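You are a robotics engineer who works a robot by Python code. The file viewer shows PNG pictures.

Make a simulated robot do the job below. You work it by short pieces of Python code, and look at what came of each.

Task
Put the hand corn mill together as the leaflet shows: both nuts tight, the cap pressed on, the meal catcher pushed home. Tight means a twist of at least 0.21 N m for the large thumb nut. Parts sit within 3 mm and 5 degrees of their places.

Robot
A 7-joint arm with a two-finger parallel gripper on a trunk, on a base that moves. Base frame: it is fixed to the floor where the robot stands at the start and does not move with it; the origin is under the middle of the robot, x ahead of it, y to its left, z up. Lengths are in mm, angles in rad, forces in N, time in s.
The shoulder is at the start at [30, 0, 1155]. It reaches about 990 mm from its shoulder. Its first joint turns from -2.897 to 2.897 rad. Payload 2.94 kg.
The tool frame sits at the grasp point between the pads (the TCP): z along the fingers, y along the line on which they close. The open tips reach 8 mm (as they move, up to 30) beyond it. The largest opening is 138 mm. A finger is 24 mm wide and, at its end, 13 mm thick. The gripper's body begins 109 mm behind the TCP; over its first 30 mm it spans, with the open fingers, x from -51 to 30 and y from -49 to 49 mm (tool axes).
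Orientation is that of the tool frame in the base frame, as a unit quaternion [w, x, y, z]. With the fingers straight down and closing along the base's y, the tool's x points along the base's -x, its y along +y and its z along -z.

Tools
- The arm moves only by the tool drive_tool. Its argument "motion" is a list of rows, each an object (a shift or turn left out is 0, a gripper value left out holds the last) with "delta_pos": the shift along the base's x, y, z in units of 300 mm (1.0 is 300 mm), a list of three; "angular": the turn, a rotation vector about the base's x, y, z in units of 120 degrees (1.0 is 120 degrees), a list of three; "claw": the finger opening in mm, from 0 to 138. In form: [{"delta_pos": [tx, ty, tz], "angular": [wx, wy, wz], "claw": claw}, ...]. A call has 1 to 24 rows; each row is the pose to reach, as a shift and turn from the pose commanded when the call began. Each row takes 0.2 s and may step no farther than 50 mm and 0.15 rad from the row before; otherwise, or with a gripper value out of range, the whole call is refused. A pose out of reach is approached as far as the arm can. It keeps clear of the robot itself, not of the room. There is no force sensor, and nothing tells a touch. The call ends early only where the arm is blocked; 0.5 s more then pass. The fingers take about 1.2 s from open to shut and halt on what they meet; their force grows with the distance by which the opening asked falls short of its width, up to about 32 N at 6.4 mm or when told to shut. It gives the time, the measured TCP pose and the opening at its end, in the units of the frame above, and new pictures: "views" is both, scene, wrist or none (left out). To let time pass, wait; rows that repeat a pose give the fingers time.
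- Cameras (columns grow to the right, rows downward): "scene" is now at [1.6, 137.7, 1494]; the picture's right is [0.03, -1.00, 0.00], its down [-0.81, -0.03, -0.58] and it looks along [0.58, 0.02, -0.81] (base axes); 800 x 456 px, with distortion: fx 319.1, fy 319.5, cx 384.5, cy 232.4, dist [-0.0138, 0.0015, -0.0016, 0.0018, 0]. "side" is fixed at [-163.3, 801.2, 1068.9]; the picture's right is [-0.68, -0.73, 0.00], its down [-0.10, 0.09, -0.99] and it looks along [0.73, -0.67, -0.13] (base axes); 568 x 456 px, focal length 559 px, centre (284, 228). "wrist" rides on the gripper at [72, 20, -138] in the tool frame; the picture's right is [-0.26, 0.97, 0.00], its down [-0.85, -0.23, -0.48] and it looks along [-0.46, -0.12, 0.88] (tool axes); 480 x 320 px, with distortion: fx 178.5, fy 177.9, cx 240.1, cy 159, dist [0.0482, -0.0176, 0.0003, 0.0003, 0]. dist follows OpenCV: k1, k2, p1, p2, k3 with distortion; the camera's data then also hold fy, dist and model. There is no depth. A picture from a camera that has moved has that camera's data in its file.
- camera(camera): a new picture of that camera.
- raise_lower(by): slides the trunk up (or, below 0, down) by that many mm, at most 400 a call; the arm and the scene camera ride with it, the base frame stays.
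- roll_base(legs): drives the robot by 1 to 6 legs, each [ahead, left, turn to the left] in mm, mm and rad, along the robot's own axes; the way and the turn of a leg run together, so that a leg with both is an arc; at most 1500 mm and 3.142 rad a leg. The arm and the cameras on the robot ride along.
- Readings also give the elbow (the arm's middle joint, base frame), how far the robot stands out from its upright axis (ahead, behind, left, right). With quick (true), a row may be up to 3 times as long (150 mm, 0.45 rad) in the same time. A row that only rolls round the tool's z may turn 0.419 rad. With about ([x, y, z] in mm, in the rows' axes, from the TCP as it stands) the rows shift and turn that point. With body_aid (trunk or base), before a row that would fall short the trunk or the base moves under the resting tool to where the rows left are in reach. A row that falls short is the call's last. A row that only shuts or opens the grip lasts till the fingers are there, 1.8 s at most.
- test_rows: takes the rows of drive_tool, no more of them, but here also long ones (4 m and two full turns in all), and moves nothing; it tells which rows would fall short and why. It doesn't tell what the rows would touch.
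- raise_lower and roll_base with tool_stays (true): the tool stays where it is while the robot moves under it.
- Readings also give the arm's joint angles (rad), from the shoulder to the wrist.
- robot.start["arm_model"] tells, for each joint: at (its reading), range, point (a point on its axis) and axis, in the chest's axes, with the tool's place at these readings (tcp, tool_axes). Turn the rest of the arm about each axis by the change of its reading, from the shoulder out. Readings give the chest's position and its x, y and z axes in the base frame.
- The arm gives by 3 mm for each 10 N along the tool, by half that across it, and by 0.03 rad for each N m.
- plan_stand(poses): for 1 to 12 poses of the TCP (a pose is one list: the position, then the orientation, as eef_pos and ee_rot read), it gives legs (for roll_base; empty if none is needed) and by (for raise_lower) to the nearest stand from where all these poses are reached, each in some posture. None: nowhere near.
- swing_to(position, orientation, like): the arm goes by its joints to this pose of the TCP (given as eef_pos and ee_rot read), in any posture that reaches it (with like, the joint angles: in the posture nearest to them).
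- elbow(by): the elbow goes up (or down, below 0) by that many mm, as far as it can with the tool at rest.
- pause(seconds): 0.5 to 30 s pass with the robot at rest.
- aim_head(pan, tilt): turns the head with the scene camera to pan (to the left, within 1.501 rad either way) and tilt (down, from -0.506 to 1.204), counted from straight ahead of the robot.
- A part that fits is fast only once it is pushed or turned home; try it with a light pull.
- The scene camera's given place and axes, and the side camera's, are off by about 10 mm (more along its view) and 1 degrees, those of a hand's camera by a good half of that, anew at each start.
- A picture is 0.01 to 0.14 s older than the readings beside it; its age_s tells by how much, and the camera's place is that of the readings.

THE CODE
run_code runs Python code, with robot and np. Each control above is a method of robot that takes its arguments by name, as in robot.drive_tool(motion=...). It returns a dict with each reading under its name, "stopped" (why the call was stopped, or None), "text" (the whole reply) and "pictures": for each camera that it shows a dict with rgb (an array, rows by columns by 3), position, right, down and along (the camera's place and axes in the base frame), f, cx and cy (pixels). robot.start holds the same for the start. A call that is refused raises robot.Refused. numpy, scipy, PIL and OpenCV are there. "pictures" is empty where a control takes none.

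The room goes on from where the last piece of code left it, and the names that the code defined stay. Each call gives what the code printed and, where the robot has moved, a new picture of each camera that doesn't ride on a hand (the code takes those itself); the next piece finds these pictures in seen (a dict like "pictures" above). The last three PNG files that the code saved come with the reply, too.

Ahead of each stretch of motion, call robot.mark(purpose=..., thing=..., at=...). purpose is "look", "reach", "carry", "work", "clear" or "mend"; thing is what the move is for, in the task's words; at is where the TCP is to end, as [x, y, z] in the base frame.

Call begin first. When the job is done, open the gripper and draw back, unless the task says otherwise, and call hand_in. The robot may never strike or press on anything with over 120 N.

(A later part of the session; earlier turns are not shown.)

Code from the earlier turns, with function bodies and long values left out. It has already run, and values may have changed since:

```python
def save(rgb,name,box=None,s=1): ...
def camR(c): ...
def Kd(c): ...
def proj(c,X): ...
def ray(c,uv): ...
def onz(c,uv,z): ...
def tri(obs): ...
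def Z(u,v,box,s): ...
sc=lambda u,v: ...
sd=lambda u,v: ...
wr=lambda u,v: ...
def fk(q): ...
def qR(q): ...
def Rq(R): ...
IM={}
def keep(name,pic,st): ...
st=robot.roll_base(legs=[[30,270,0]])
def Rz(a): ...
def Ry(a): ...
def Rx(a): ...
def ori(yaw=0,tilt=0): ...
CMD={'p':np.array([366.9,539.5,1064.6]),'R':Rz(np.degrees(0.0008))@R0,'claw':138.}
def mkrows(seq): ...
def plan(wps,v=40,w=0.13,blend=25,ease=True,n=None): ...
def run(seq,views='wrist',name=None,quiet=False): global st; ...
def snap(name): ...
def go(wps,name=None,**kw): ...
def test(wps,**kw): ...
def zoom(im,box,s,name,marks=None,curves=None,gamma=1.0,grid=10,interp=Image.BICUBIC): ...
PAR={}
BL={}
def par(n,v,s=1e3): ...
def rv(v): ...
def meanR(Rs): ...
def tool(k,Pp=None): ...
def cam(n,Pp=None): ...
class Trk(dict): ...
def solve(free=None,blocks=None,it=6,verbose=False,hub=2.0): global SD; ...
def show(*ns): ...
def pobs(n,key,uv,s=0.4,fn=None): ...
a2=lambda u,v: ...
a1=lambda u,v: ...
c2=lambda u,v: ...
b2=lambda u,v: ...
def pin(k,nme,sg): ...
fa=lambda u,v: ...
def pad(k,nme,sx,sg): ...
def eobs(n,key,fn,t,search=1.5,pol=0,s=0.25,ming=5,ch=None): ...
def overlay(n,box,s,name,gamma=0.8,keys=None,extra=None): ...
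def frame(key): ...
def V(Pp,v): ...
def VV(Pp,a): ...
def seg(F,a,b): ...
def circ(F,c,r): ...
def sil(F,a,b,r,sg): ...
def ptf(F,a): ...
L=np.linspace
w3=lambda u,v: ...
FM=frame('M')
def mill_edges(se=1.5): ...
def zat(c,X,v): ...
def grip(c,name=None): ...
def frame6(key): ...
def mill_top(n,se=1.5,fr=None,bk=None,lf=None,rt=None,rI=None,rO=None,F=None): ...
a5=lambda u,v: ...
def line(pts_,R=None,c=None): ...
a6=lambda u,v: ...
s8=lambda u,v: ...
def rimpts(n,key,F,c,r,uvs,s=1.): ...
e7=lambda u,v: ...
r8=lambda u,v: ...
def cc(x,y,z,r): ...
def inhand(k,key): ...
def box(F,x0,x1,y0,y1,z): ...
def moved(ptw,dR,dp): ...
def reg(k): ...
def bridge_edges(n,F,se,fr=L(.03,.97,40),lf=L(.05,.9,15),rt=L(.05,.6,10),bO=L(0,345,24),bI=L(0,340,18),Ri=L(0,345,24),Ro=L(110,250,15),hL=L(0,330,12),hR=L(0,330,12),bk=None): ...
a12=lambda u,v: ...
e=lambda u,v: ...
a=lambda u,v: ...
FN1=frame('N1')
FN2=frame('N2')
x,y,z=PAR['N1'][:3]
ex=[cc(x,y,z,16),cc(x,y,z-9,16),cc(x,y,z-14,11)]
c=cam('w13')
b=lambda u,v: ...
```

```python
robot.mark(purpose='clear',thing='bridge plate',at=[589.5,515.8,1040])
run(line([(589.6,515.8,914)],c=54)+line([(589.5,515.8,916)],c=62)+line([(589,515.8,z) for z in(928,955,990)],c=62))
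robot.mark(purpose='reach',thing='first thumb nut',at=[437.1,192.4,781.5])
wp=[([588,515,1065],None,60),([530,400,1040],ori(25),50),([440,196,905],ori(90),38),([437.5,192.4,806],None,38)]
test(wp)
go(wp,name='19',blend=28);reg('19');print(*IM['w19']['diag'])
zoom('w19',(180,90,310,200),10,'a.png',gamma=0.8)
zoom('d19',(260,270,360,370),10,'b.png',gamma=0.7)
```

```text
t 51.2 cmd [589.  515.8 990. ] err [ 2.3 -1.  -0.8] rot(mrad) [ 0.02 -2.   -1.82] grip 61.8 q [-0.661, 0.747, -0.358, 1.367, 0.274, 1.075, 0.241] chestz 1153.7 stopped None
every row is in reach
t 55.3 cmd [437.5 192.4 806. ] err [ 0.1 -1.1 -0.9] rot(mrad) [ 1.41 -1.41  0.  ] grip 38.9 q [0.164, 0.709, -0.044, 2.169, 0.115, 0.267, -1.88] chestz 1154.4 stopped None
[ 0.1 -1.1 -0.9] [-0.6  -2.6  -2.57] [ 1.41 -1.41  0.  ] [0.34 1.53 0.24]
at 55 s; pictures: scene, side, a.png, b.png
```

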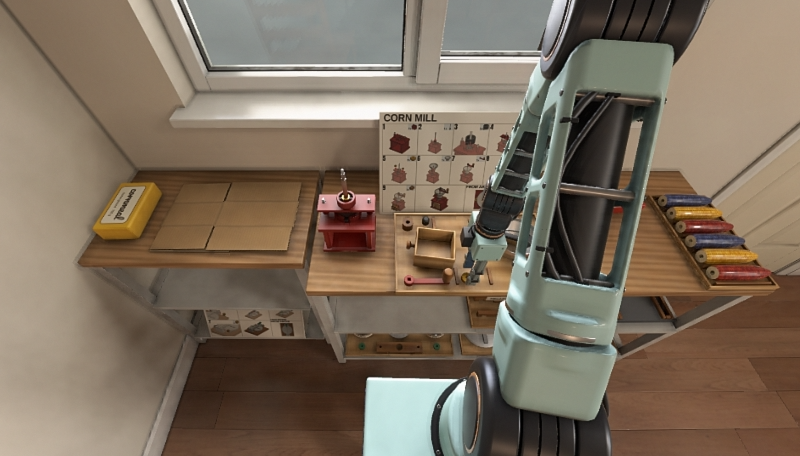

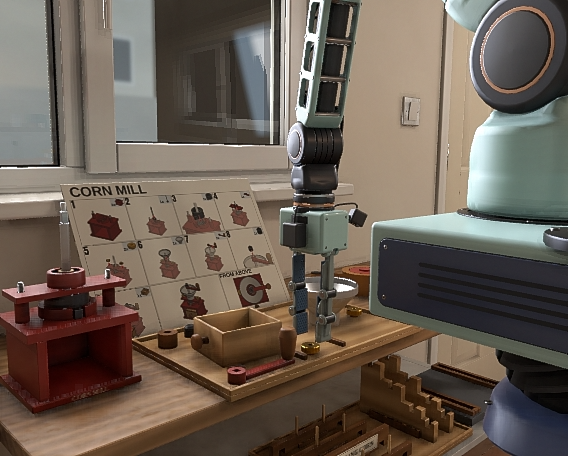

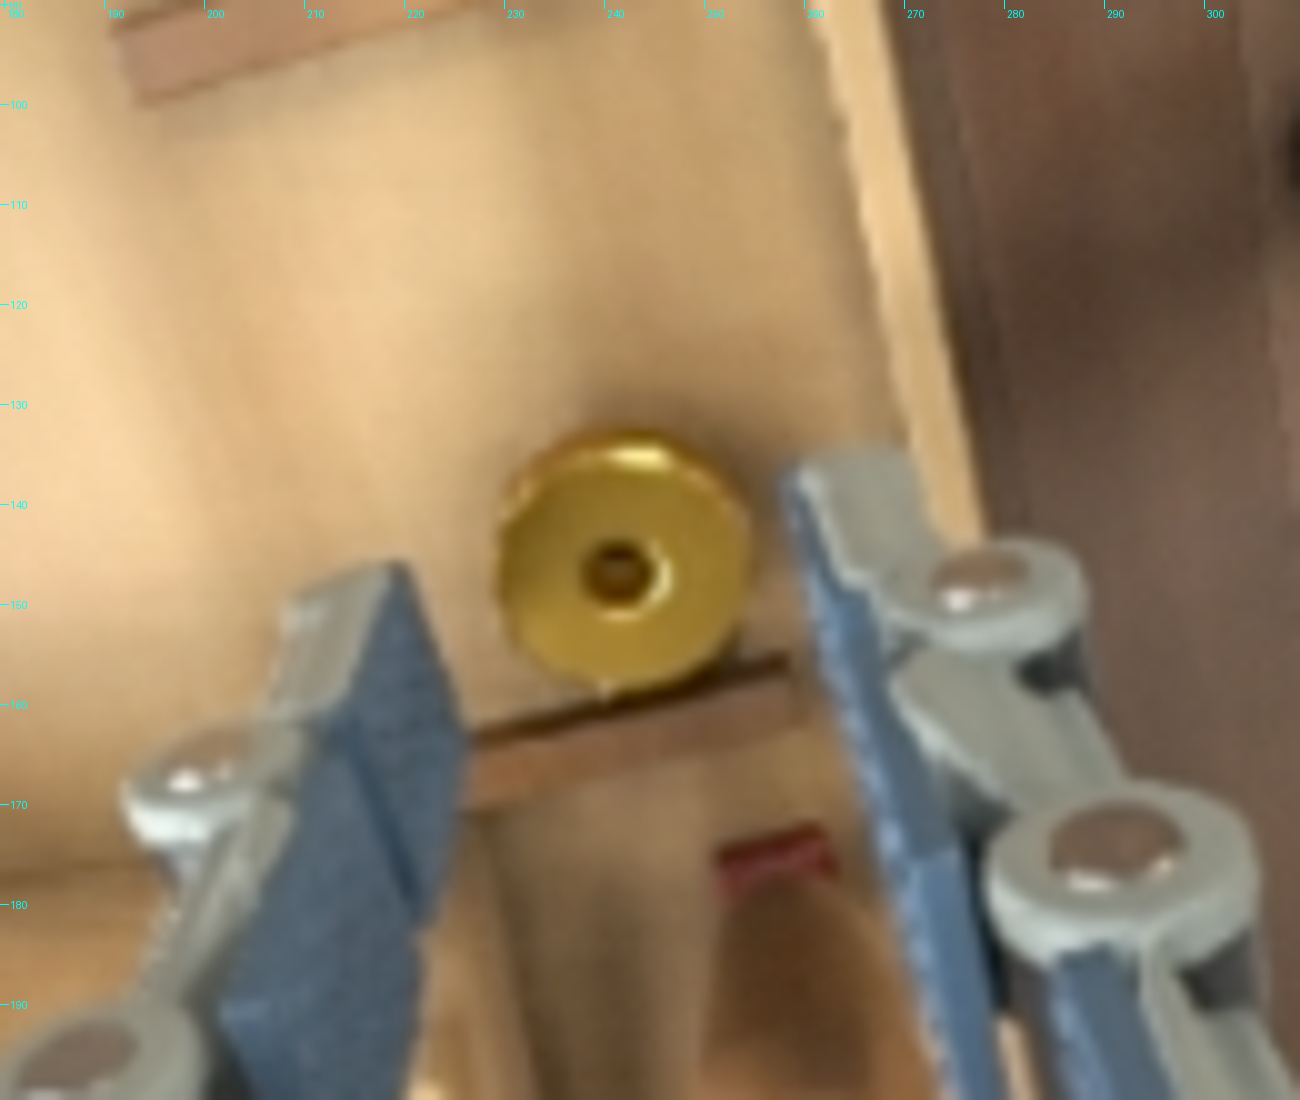

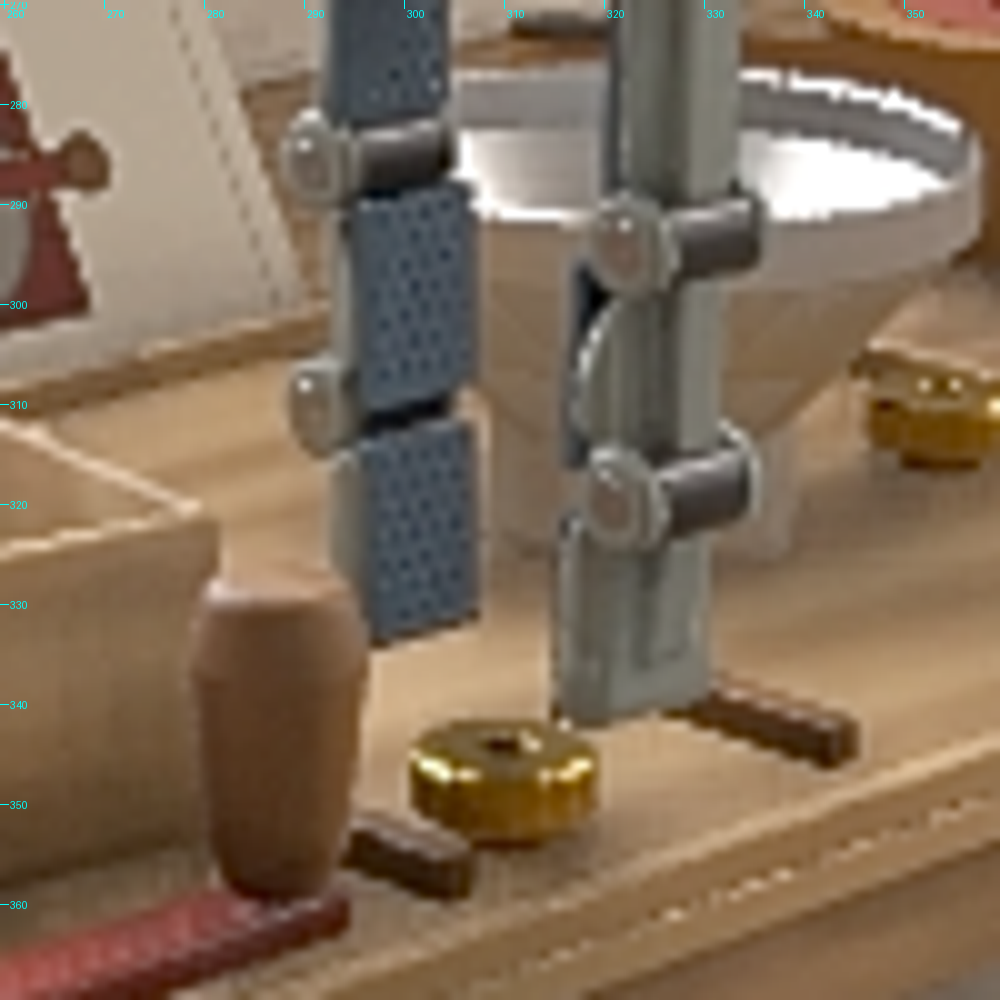

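```python
a=lambda u,v:Z(u,v,(180,90),10);e=lambda u,v:Z(u,v,(260,270),10)
pobs('w19','nut1',a(623,576),.25)
par('pin1e',[12.4,34,-46]);par('pin2e',[12.4,33,-6])
def pinx(k,nme,sx,sg):
    def f(Pp):
        p,R=tool(k,Pp);return p+R@(Pp[nme]*[sx,sg,1])
    return f
for n,sx,ob in [('w19',1,[a(1117,842),a(979,578),a(78,1058),None]),('d19',-1,[e(620,245),e(612,500),e(306,160),e(309,410)])]:
    for (nme,sg),uv in zip([('pin1e',1),('pin2e',1),('pin1e',-1),('pin2e',-1)],ob):
        if uv is not None: pobs(n,nme+str(sg),uv,0.3,pinx(n[1:],nme,sx,sg))
par('nRo',15,1)
solve(it=2)
for se in(2,1.2):
    eobs('w19','n1',circ(FN1,(0,0,-1),'nRo'),np.r_[L(-10,60,10),L(130,200,10)],search=se)
    eobs('w19','n1b',circ(FN1,(0,0,-9.5),'nRo'),np.r_[L(215,330,14)],search=se,s=.6)
    solve(it=3)
solve(it=1,verbose=1.9);show('wm','N1','nRo','T19','pin2e');p,R=tool('19');print(p,R.T@(PAR['N1'][:3]-p))
overlay('w19',(215,120,270,170),18,'a.png',extra=[cc(*PAR['N1'][:3],4.4),cc(*PAR['N1'][:3],14)])
zoom('w19',(0,0,480,320),3,'b.png',grid=50)
```

```text
('d0', 'drFL') 2 rms 1.95 [-2.62  0.87]
('w12', 'studR') 2 rms 2.03 [-0.59  2.82]
('d17', 'b1') 2 rms 2.87 [ 4.03 -0.5 ]
('d17', 'Bs-1') 3 rms 2.20 [ 2.93 -0.57  2.37]
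wm [-2.28 -4.63 -4.86 -5.03 -0.3   6.91] +- [0.14 0.36 0.59 1.62 0.93 0.67]
N1 [437.16 192.57 762.43   0.  ] +- [0.36 0.31 0.73 0.01]
nRo [14.65] +- [0.13]
T19 [-0.17  0.4   0.06 -0.25  0.72  0.29] +- [0.36 0.33 0.42 1.29 1.27 1.29]
pin2e [12.76 33.29 -7.58] +- [0.35 0.23 0.79]
[437.14 191.23 804.6 ] [-1.32 -0.08 42.17]
at 55 s; pictures: a.png, b.png
```

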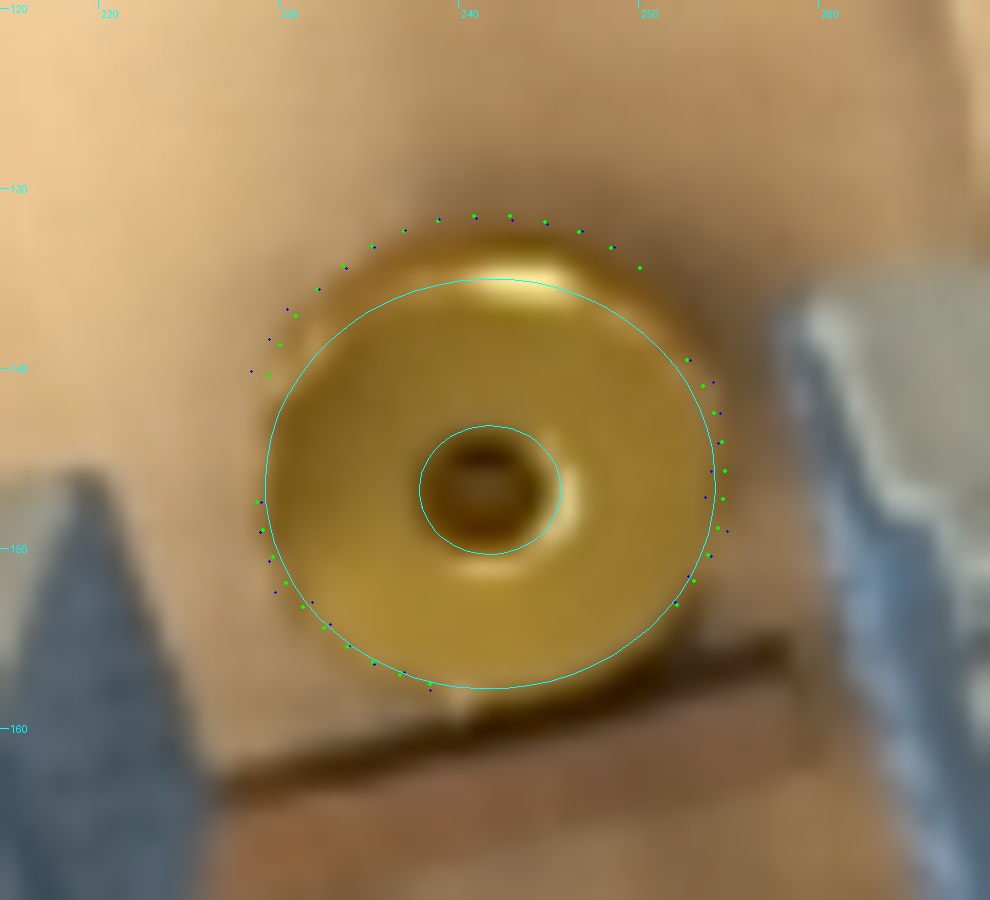

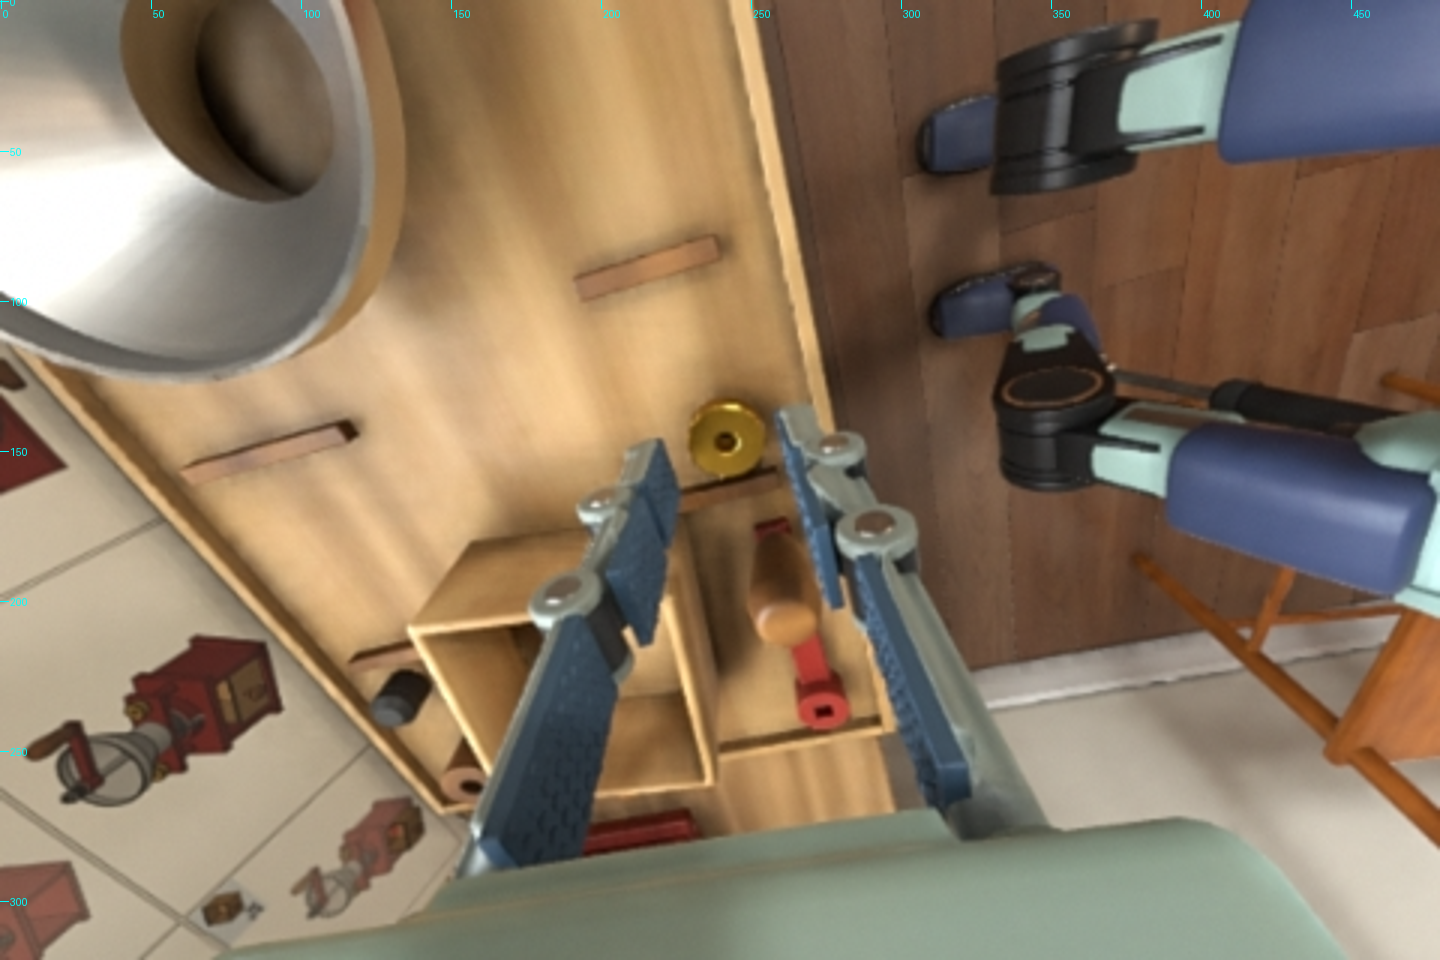

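```python
x,y=437.6,193.9
run(line([(x,y,800),(x,y,790),(x,y,783),(x,y,781.7)],c=35.5)+line([(x,y,781.7)],c=0),name='20');reg('20');print(*IM['w20']['diag'])
zoom('w20',(205,115,285,185),14,'a.png',gamma=0.8)
zoom('d20',(270,300,350,370),12,'b.png',gamma=0.7)
```

```text
t 56.9 cmd [437.6 193.9 781.7] err [ 1.   0.1 -1.6] rot(mrad) [ 1.41 -1.41  0.  ] grip 29.9 q [0.166, 0.775, -0.033, 2.15, 0.115, 0.22, -1.873] chestz 1154.4 stopped None
[ 1.   0.1 -1.6] [ 2.    0.3  -0.57] [ 1.41 -1.41  0.  ] [ 1.49 -0.72 -0.07]
at 57 s; pictures: scene, side, a.png, b.png
```

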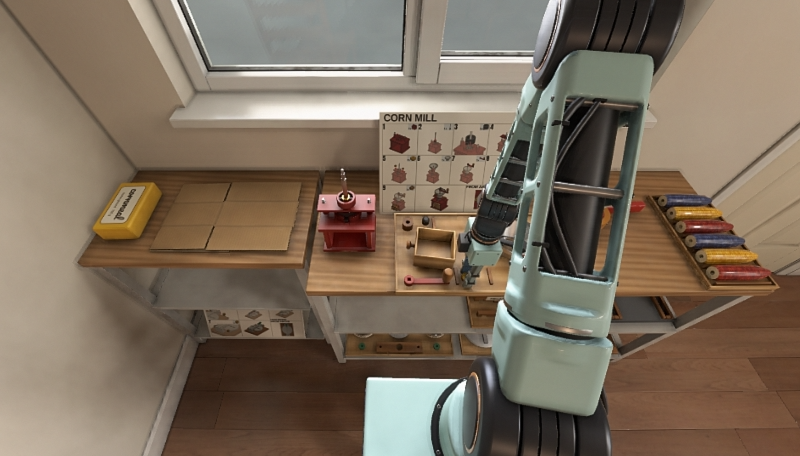

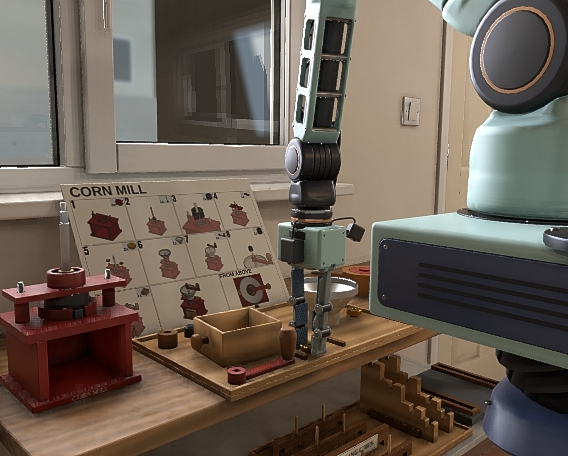

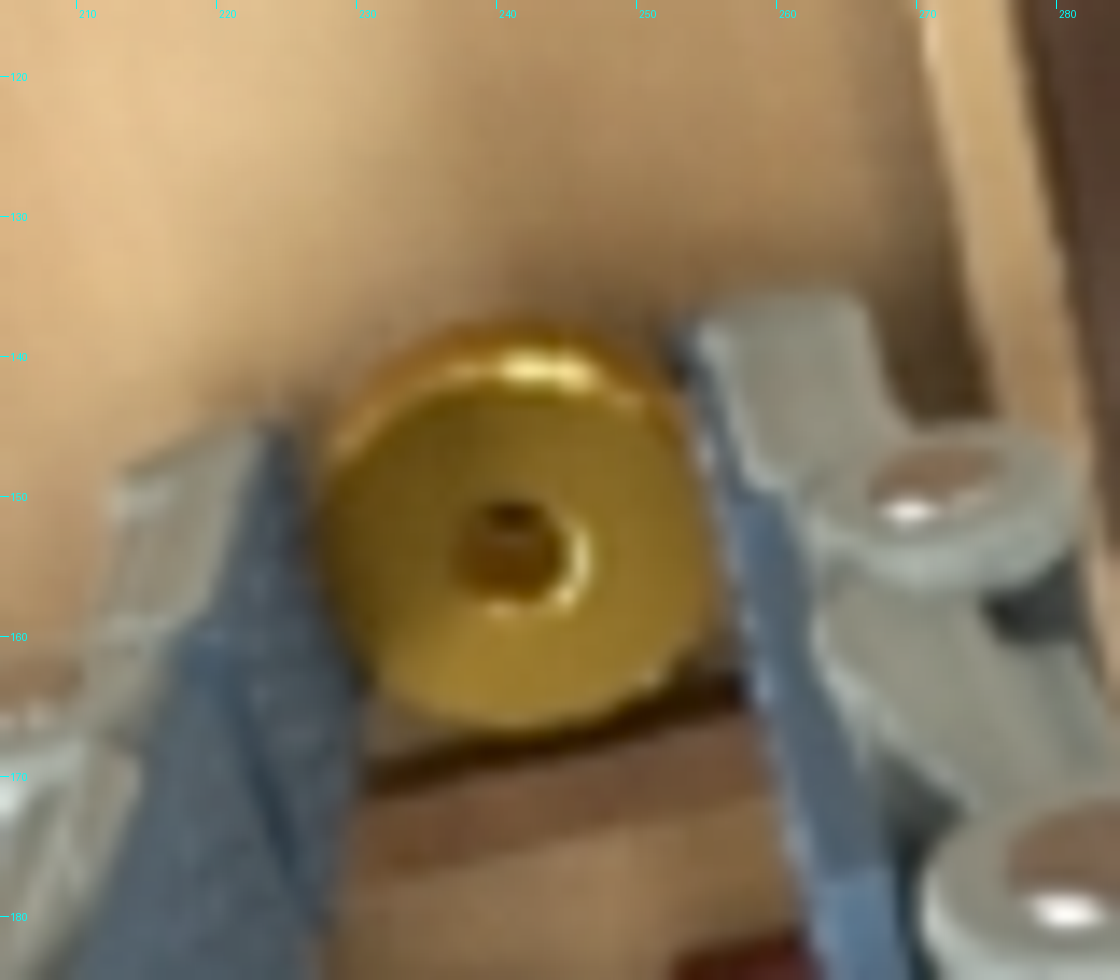

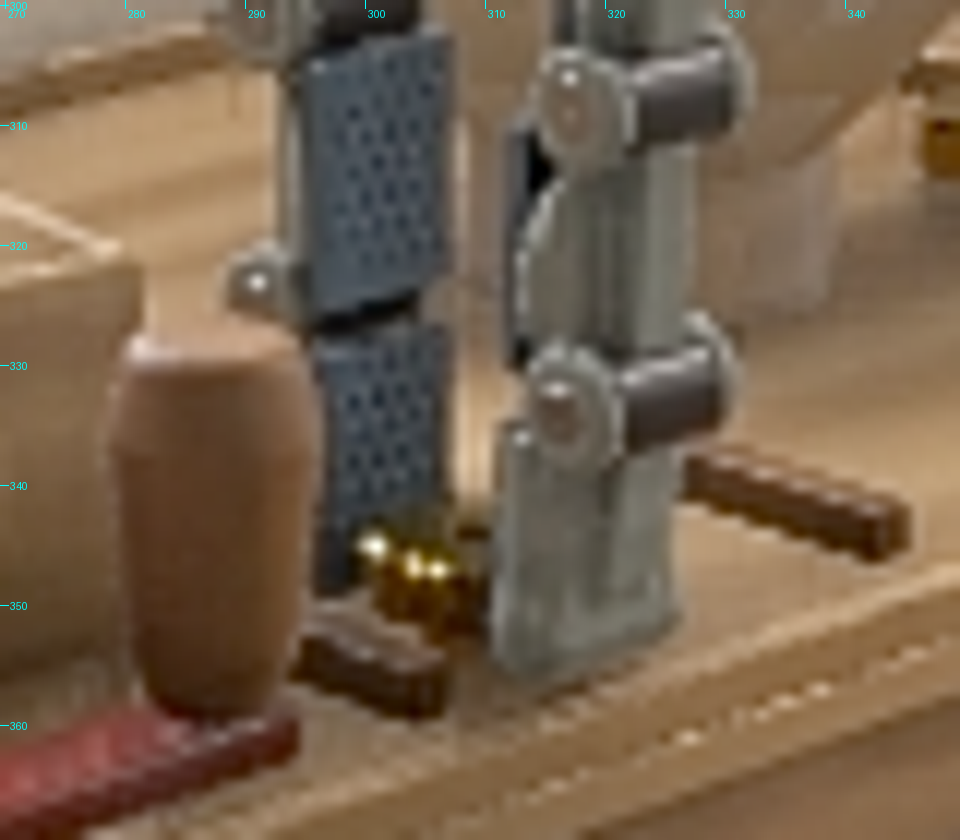

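```python
def inray(n,uv,zt):
    """tool-frame point with tool z=zt seen at uv in wrist picture n"""
    c=cam(n);p,R=tool(n[1:]);o=R.T@(c['position']-p);v=R.T@ray(c,uv);return o+v*(zt-o[2])/v[2]
print('nut in tool',inray('w20',Z(517,553,(205,115),14),18))
sL=FM(PAR,[[0,60,53]])[0];sR=FM(PAR,[[0,-60,53]])[0];print(sL,sR)
robot.mark(purpose='carry',thing='first thumb nut',at=[*sL[:2],926])
p0=CMD['p'].copy()
seq=line([p0+[0,0,8],p0+[0,0,30]])
CMD['p']=seq[-1][0].copy()
seq+=plan([(p0+[0,0,115],None,None),([480,570,965],ori(180),None),([*sL[:2],960],None,None),([*sL[:2],936],None,None)],blend=25)
CMD['p']=p0
print(len(seq),robot.test_rows(motion=mkrows(seq[:24]))['text'])
run(seq,name='21');reg('21');print(*IM['w21']['diag']);print(st['text'])
zoom('w21',(120,60,340,220),6,'a.png',gamma=0.8)
zoom('d21',(0,220,100,320),11,'b.png',gamma=0.7)
```

```text
nut in tool [ 1.74  0.25 18.  ]
[588.02 575.58 893.98] [590.32 455.61 893.98]
21 every row is in reach
t 61.7 cmd [588.02 575.58 936.  ] err [-0.62  0.62 -0.3 ] rot(mrad) [ 4. -4. -2.] grip 29.9 q [-0.36, 0.871, 0.29, 1.278, -0.258, 1.019, -2.457] chestz 1153.2 stopped None
[-0.62  0.62 -0.3 ] [-0.93 -0.99 -1.11] [ 4. -4. -2.] [ 4.21 -7.03 -2.09]
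time: 61.7
eef_pos: [587.4, 576.2, 935.7]
ee_rot: [-0.002, 1.0, -0.001, 0.002]
gripper_width: 29.9
joint angles: [-0.36, 0.871, 0.29, 1.278, -0.258, 1.019, -2.457]
elbow: [333.4, 381.9, 1360.4]
joints allow a turn about the tool's z of: [6.109, -0.873]
trunk travel left (down, up): [-375.0, 79.0]
robot x, y, heading: [30.9, 268.5, -0.005]
stands out: [653.0, 283.0, 358.0, 283.0]
chest position: [30.6, 267.8, 1153.2]
chest axes: [[1.0, -0.0015, 0.0], [0.0015, 1.0, 0.0], [0.0, 0.0, 1.0]]
head pan, tilt: [0.033, 0.948]
at 62 s; pictures: scene, side, a.png, b.png
```

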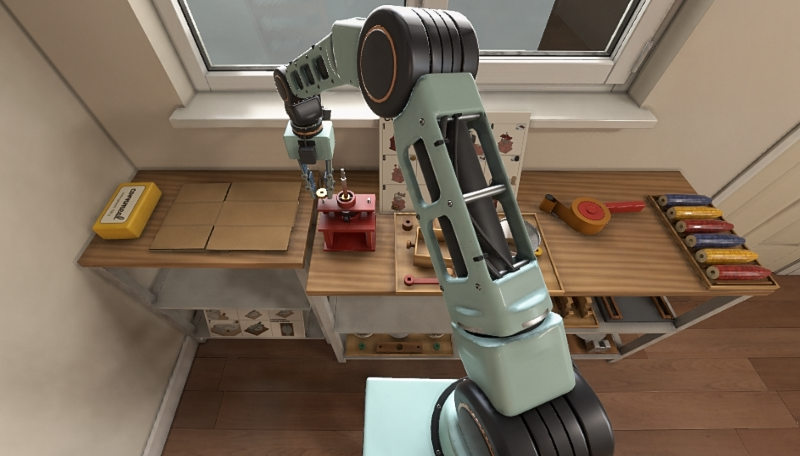

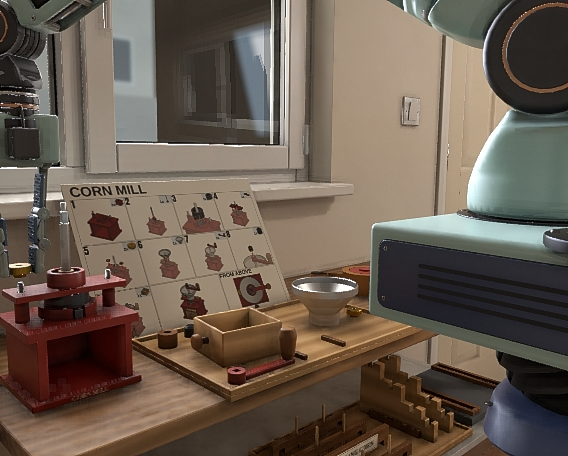

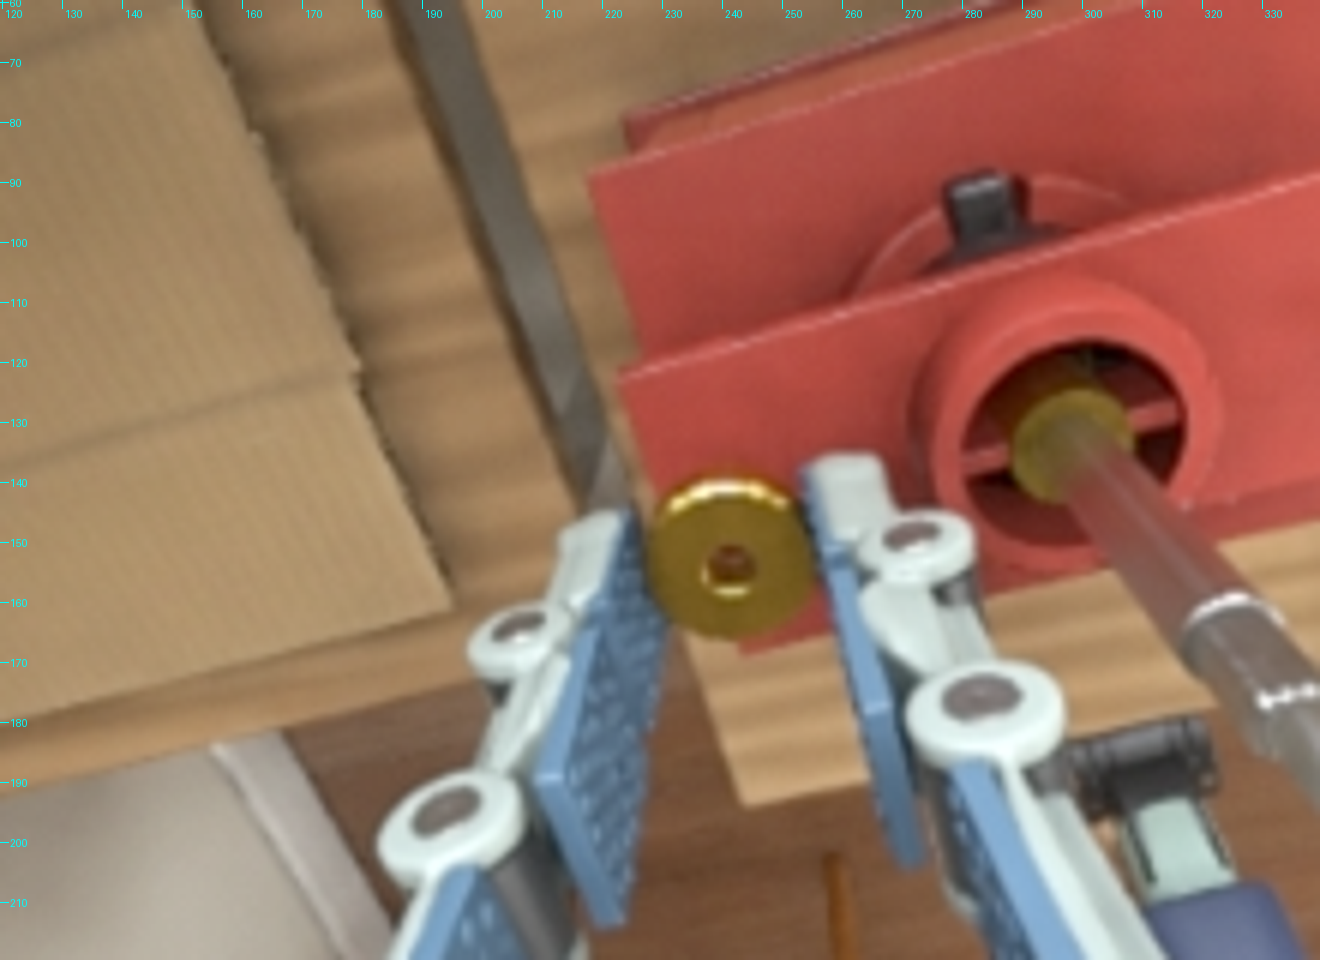

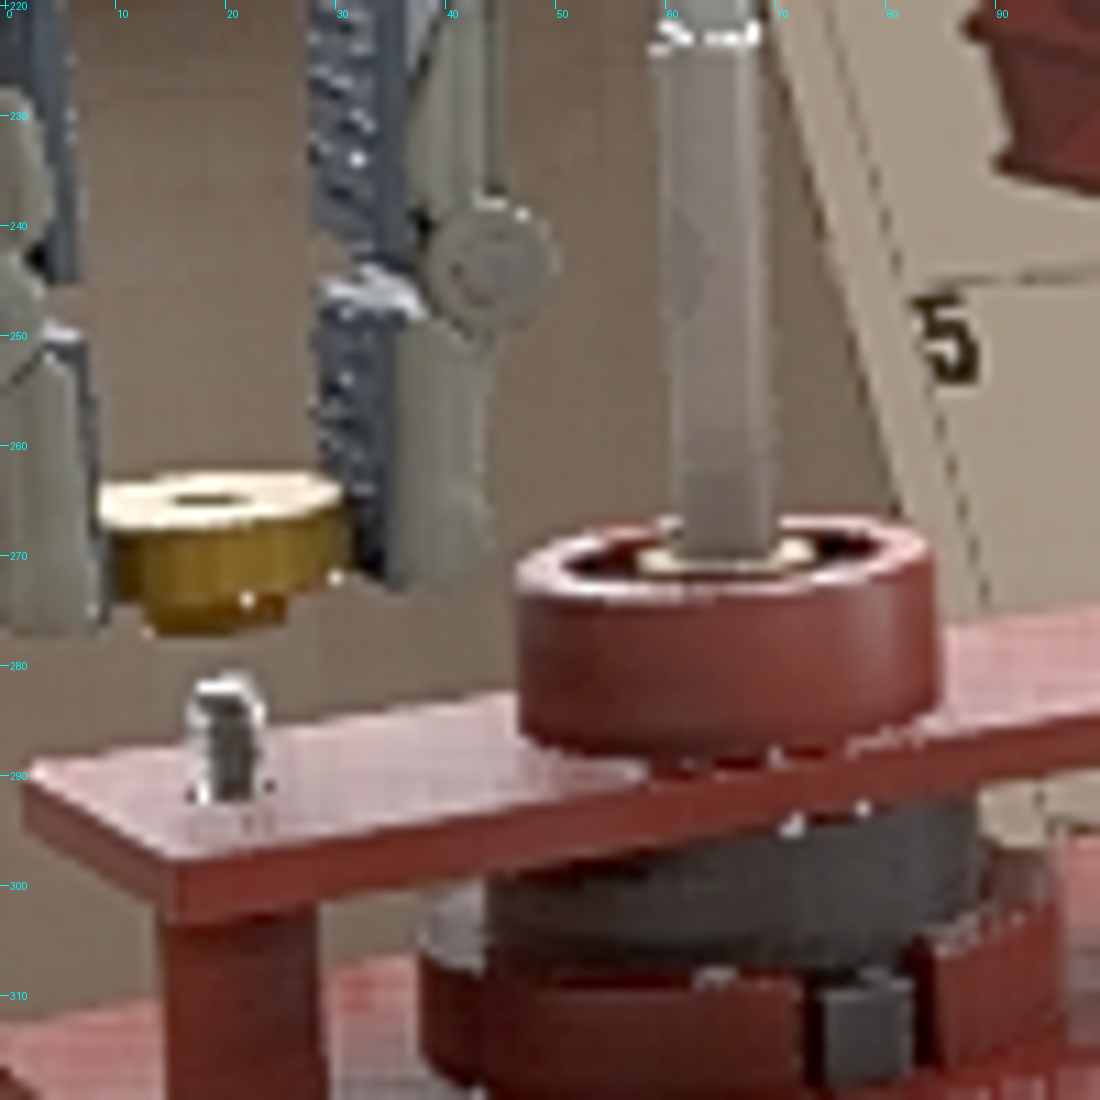

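```python
a=lambda u,v:Z(u,v,(120,60),6);e=lambda u,v:Z(u,v,(0,220),11)
par('BS',[589.3,515.5,880.3,1.1],np.array([1,1,1,1.]));FBS=frame('BS')
def toolframe(k,key):
    def F(Pp,X):
        p,R=tool(k,Pp);return p+R@Pp[key][:3]+np.asarray(X,float)
    return F
par('NH',[1.7,0,18],np.array([2,.3,2]));FNH=toolframe('21','NH')
par('nB',8.5,1);par('nH',-14,1.5);par('nD',-10,1.5)
pobs('w21','nh',a(730,567),.3,ptf(FNH,(0,0,0)));pobs('d21','nh',e(208,499),.3,ptf(FNH,(0,0,0)))
pobs('w21','topBL',a(587,177),.4);pobs('w21','tableFL',a(745,806),.5)
par('pin1f',[12.5,29.6,-47]);par('pin2f',[12.5,28.7,-7])
for n,sx,ob in [('w21',1,[a(981,696),a(911,533),a(446,808),a(517,628)]),('d21',-1,[None,e(490,265),None,None])]:
    for (nme,sg),uv in zip([('pin1f',1),('pin2f',1),('pin1f',-1),('pin2f',-1)],ob):
        if uv is not None: pobs(n,nme+str(sg),uv,0.3,pinx(n[1:],nme,sx,sg))
solve(it=2)
for se in(2,1.2):
    mill_top('w21',se,lf=L(.55,.97,12))
    bridge_edges('w21',FBS,se,fr=None,lf=L(.65,.97,8),rt=None,bO=None,bI=None,Ri=L(-120,110,20),Ro=None,hL=None,hR=None,bk=L(.3,.97,30))
    bridge_edges('w18',FBS,se,fr=None,lf=L(.05,.95,20),rt=L(.05,.95,20),Ro=None,Ri=L(60,300,20),bO=L(80,290,16),bI=None,hL=None,hR=None,bk=L(.86,.98,8))
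    eobs('d21','Bb',seg(FBS,('-BX','-BY',0),('-BX','BY',0)),L(.05,.95,30),search=se)
    eobs('w21','nO',circ(FNH,(0,0,-1),'nRo'),L(135,235,14),search=se)
    eobs('d21','nT',circ(FNH,(0,0,-.5),'nR'),L(-70,30,10),search=se,s=.35)
    eobs('d21','nD',circ(FNH,(0,0,'nD'),'nRo'),L(205,235,5),search=se,s=.35)
    eobs('d21','nBt',circ(FNH,(0,0,'nH'),'nB'),L(85,235,14),search=se,s=.35)
    for s_ in(1,-1): eobs('d21','nS%d'%s_,sil(FNH,(0,0,-12),(0,0,-13.5),'nB',s_),L(0,1,3),search=se,s=.4)
    solve(it=3)
solve(it=1,verbose=2);show('wm','M','BS','NH','nB','nH','T21');p,R=tool('21');print('tcp',p,'nut bottom',FNH(PAR,[[0,0,PAR['nH'][0]]]),'stud',FM(PAR,[[0,60,PAR['sZ'][0]]]))
overlay('w21',(205,75,335,175),10,'a.png');overlay('d21',(0,250,50,305),18,'b.png',extra=[cc(*FM(PAR,[[0,60,53]])[0],4)])
```

```text
('w12', 'studR') 2 rms 2.01 [-0.47  2.8 ]
('d17', 'b1') 2 rms 2.80 [ 3.94 -0.45]
('d17', 'Bs-1') 3 rms 2.20 [ 2.93 -0.57  2.38]
wm [-2.16 -4.71 -4.68 -4.6   0.37  6.9 ] +- [0.13 0.32 0.52 1.52 0.89 0.64]
M [589.22 515.48 840.68   1.06] +- [0.28 0.22 0.52 0.07]
BS [589.44 515.58 880.86   1.16] +- [0.3  0.23 0.52 0.14]
NH [ 1.69 -0.02 18.21] +- [0.3  0.15 0.61]
nB [7.79] +- [0.2]
nH [-15.27] +- [0.29]
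T21 [-0.18  0.09 -0.46  0.97  0.21  0.2 ] +- [0.4  0.28 0.39 1.2  1.27 1.2 ]
tcp [587.17 575.57 934.95] nut bottom [[588.96 575.67 901.47]] stud [[588.11 575.47 893.38]]
at 62 s; pictures: a.png, b.png
```

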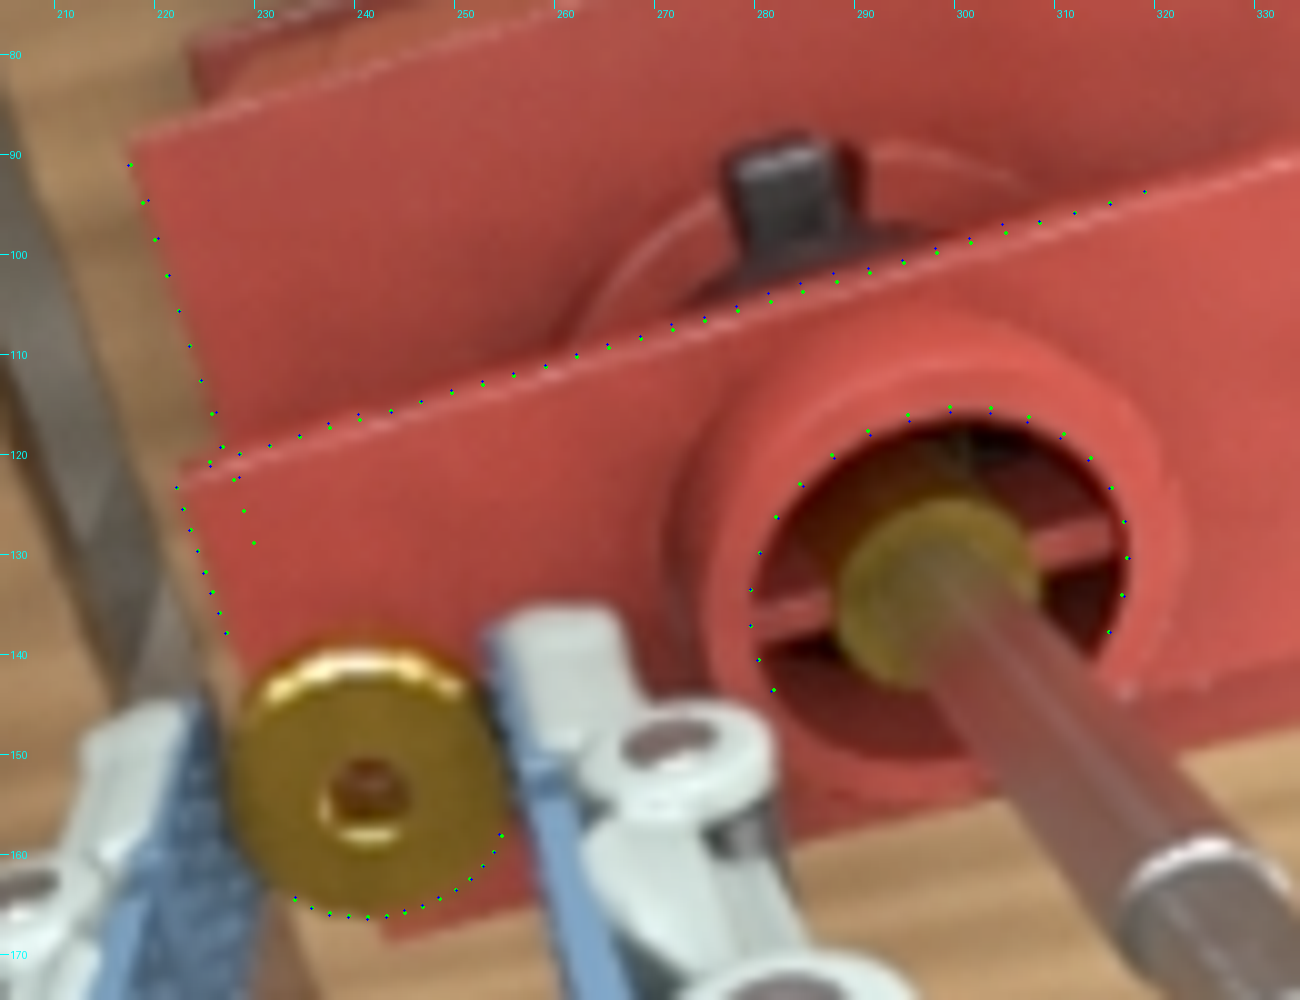

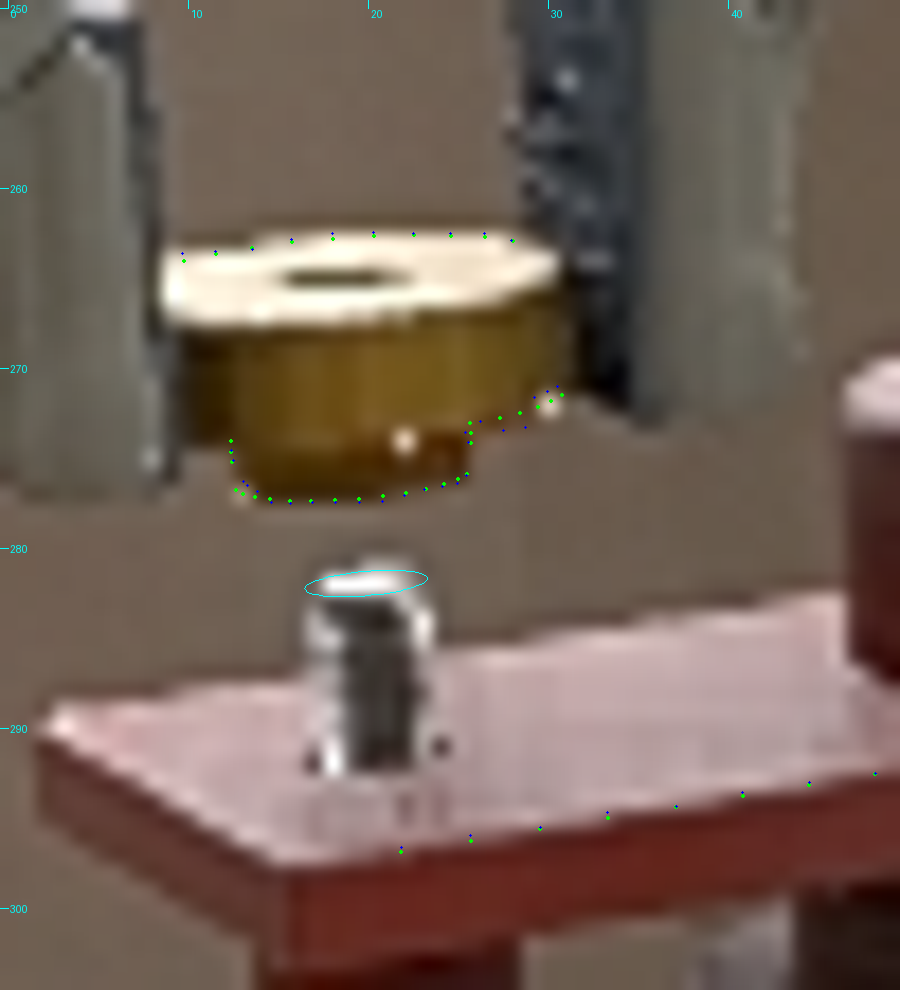

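```python
x,y=CMD['p'][0]-.8,CMD['p'][1]-.2
run(line([(x,y,z) for z in(932,929,926,923)]),name='22');reg('22');print(*IM['w22']['diag'])
zoom('w22',(205,115,285,185),14,'a.png',gamma=0.8)
zoom('d22',(0,250,60,310),16,'b.png',gamma=0.7)
```

```text
t 62.9 cmd [587.22 575.38 923.  ] err [-0.12 -0.08 -0.7 ] rot(mrad) [ 4. -4. -2.] grip 29.9 q [-0.36, 0.892, 0.288, 1.283, -0.262, 1.0, -2.456] chestz 1153.2 stopped None
[-0.12 -0.08 -0.7 ] [ 0.77  0.71 -1.01] [ 4. -4. -2.] [ 4.89 -3.13 -1.39]
at 63 s; pictures: scene, side, a.png, b.png
```

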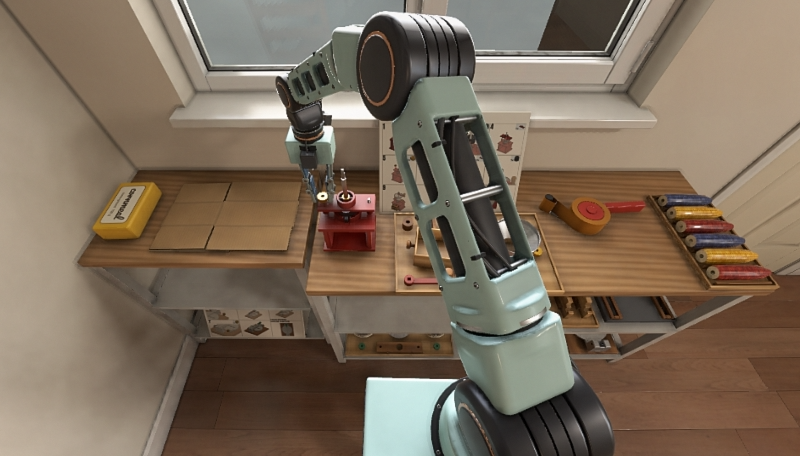

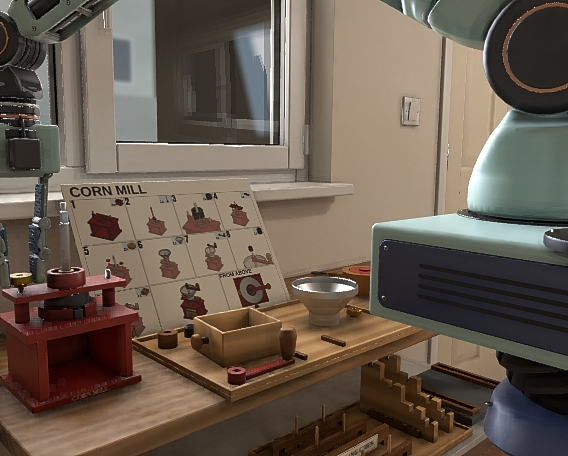

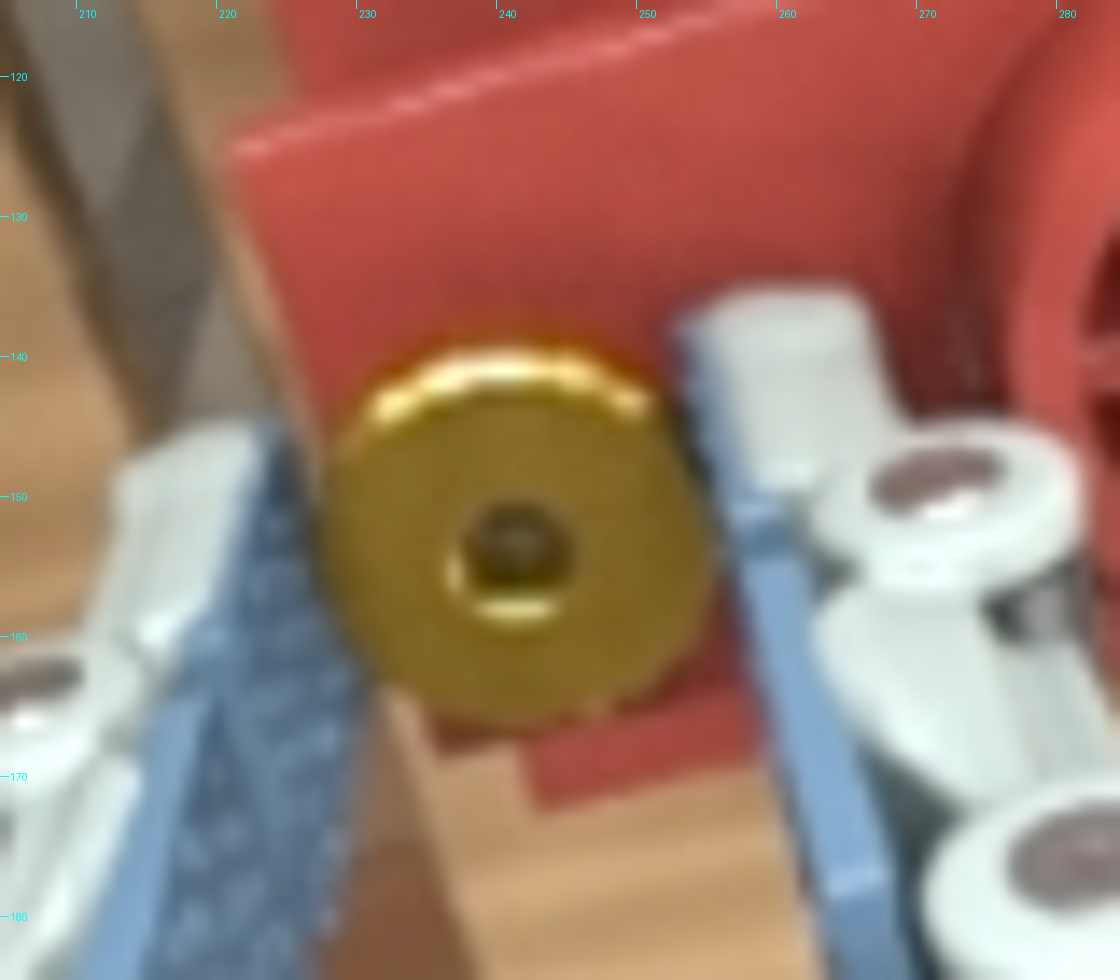

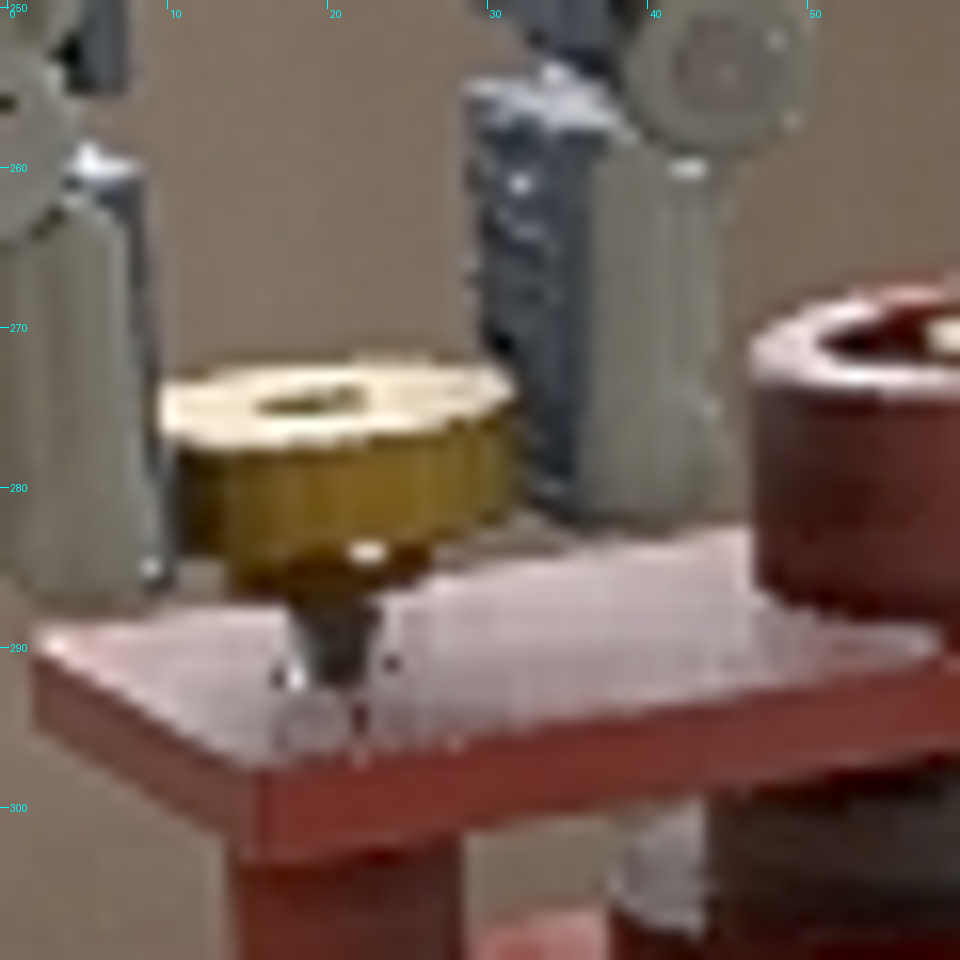

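```python
run(line([(x,y,z) for z in(920.5,918,915.5)]),name='23');reg('23');print(*IM['w23']['diag'])
zoom('w23',(205,115,285,185),14,'a.png',gamma=0.8)
zoom('d23',(0,250,60,310),16,'b.png',gamma=0.7)
```

```text
t 63.6 cmd [587.22 575.38 915.5 ] err [-1.12 -0.08  4.1 ] rot(mrad) [-0. -2. -4.] grip 29.9 q [-0.363, 0.899, 0.286, 1.276, -0.265, 1.002, -2.452] chestz 1153.1 stopped None
[-1.12 -0.08  4.1 ] [ 0.53 -0.5   4.36] [-0. -2. -4.] [ 1.57 -2.26 -1.67]
at 64 s; pictures: scene, side, a.png, b.png
```

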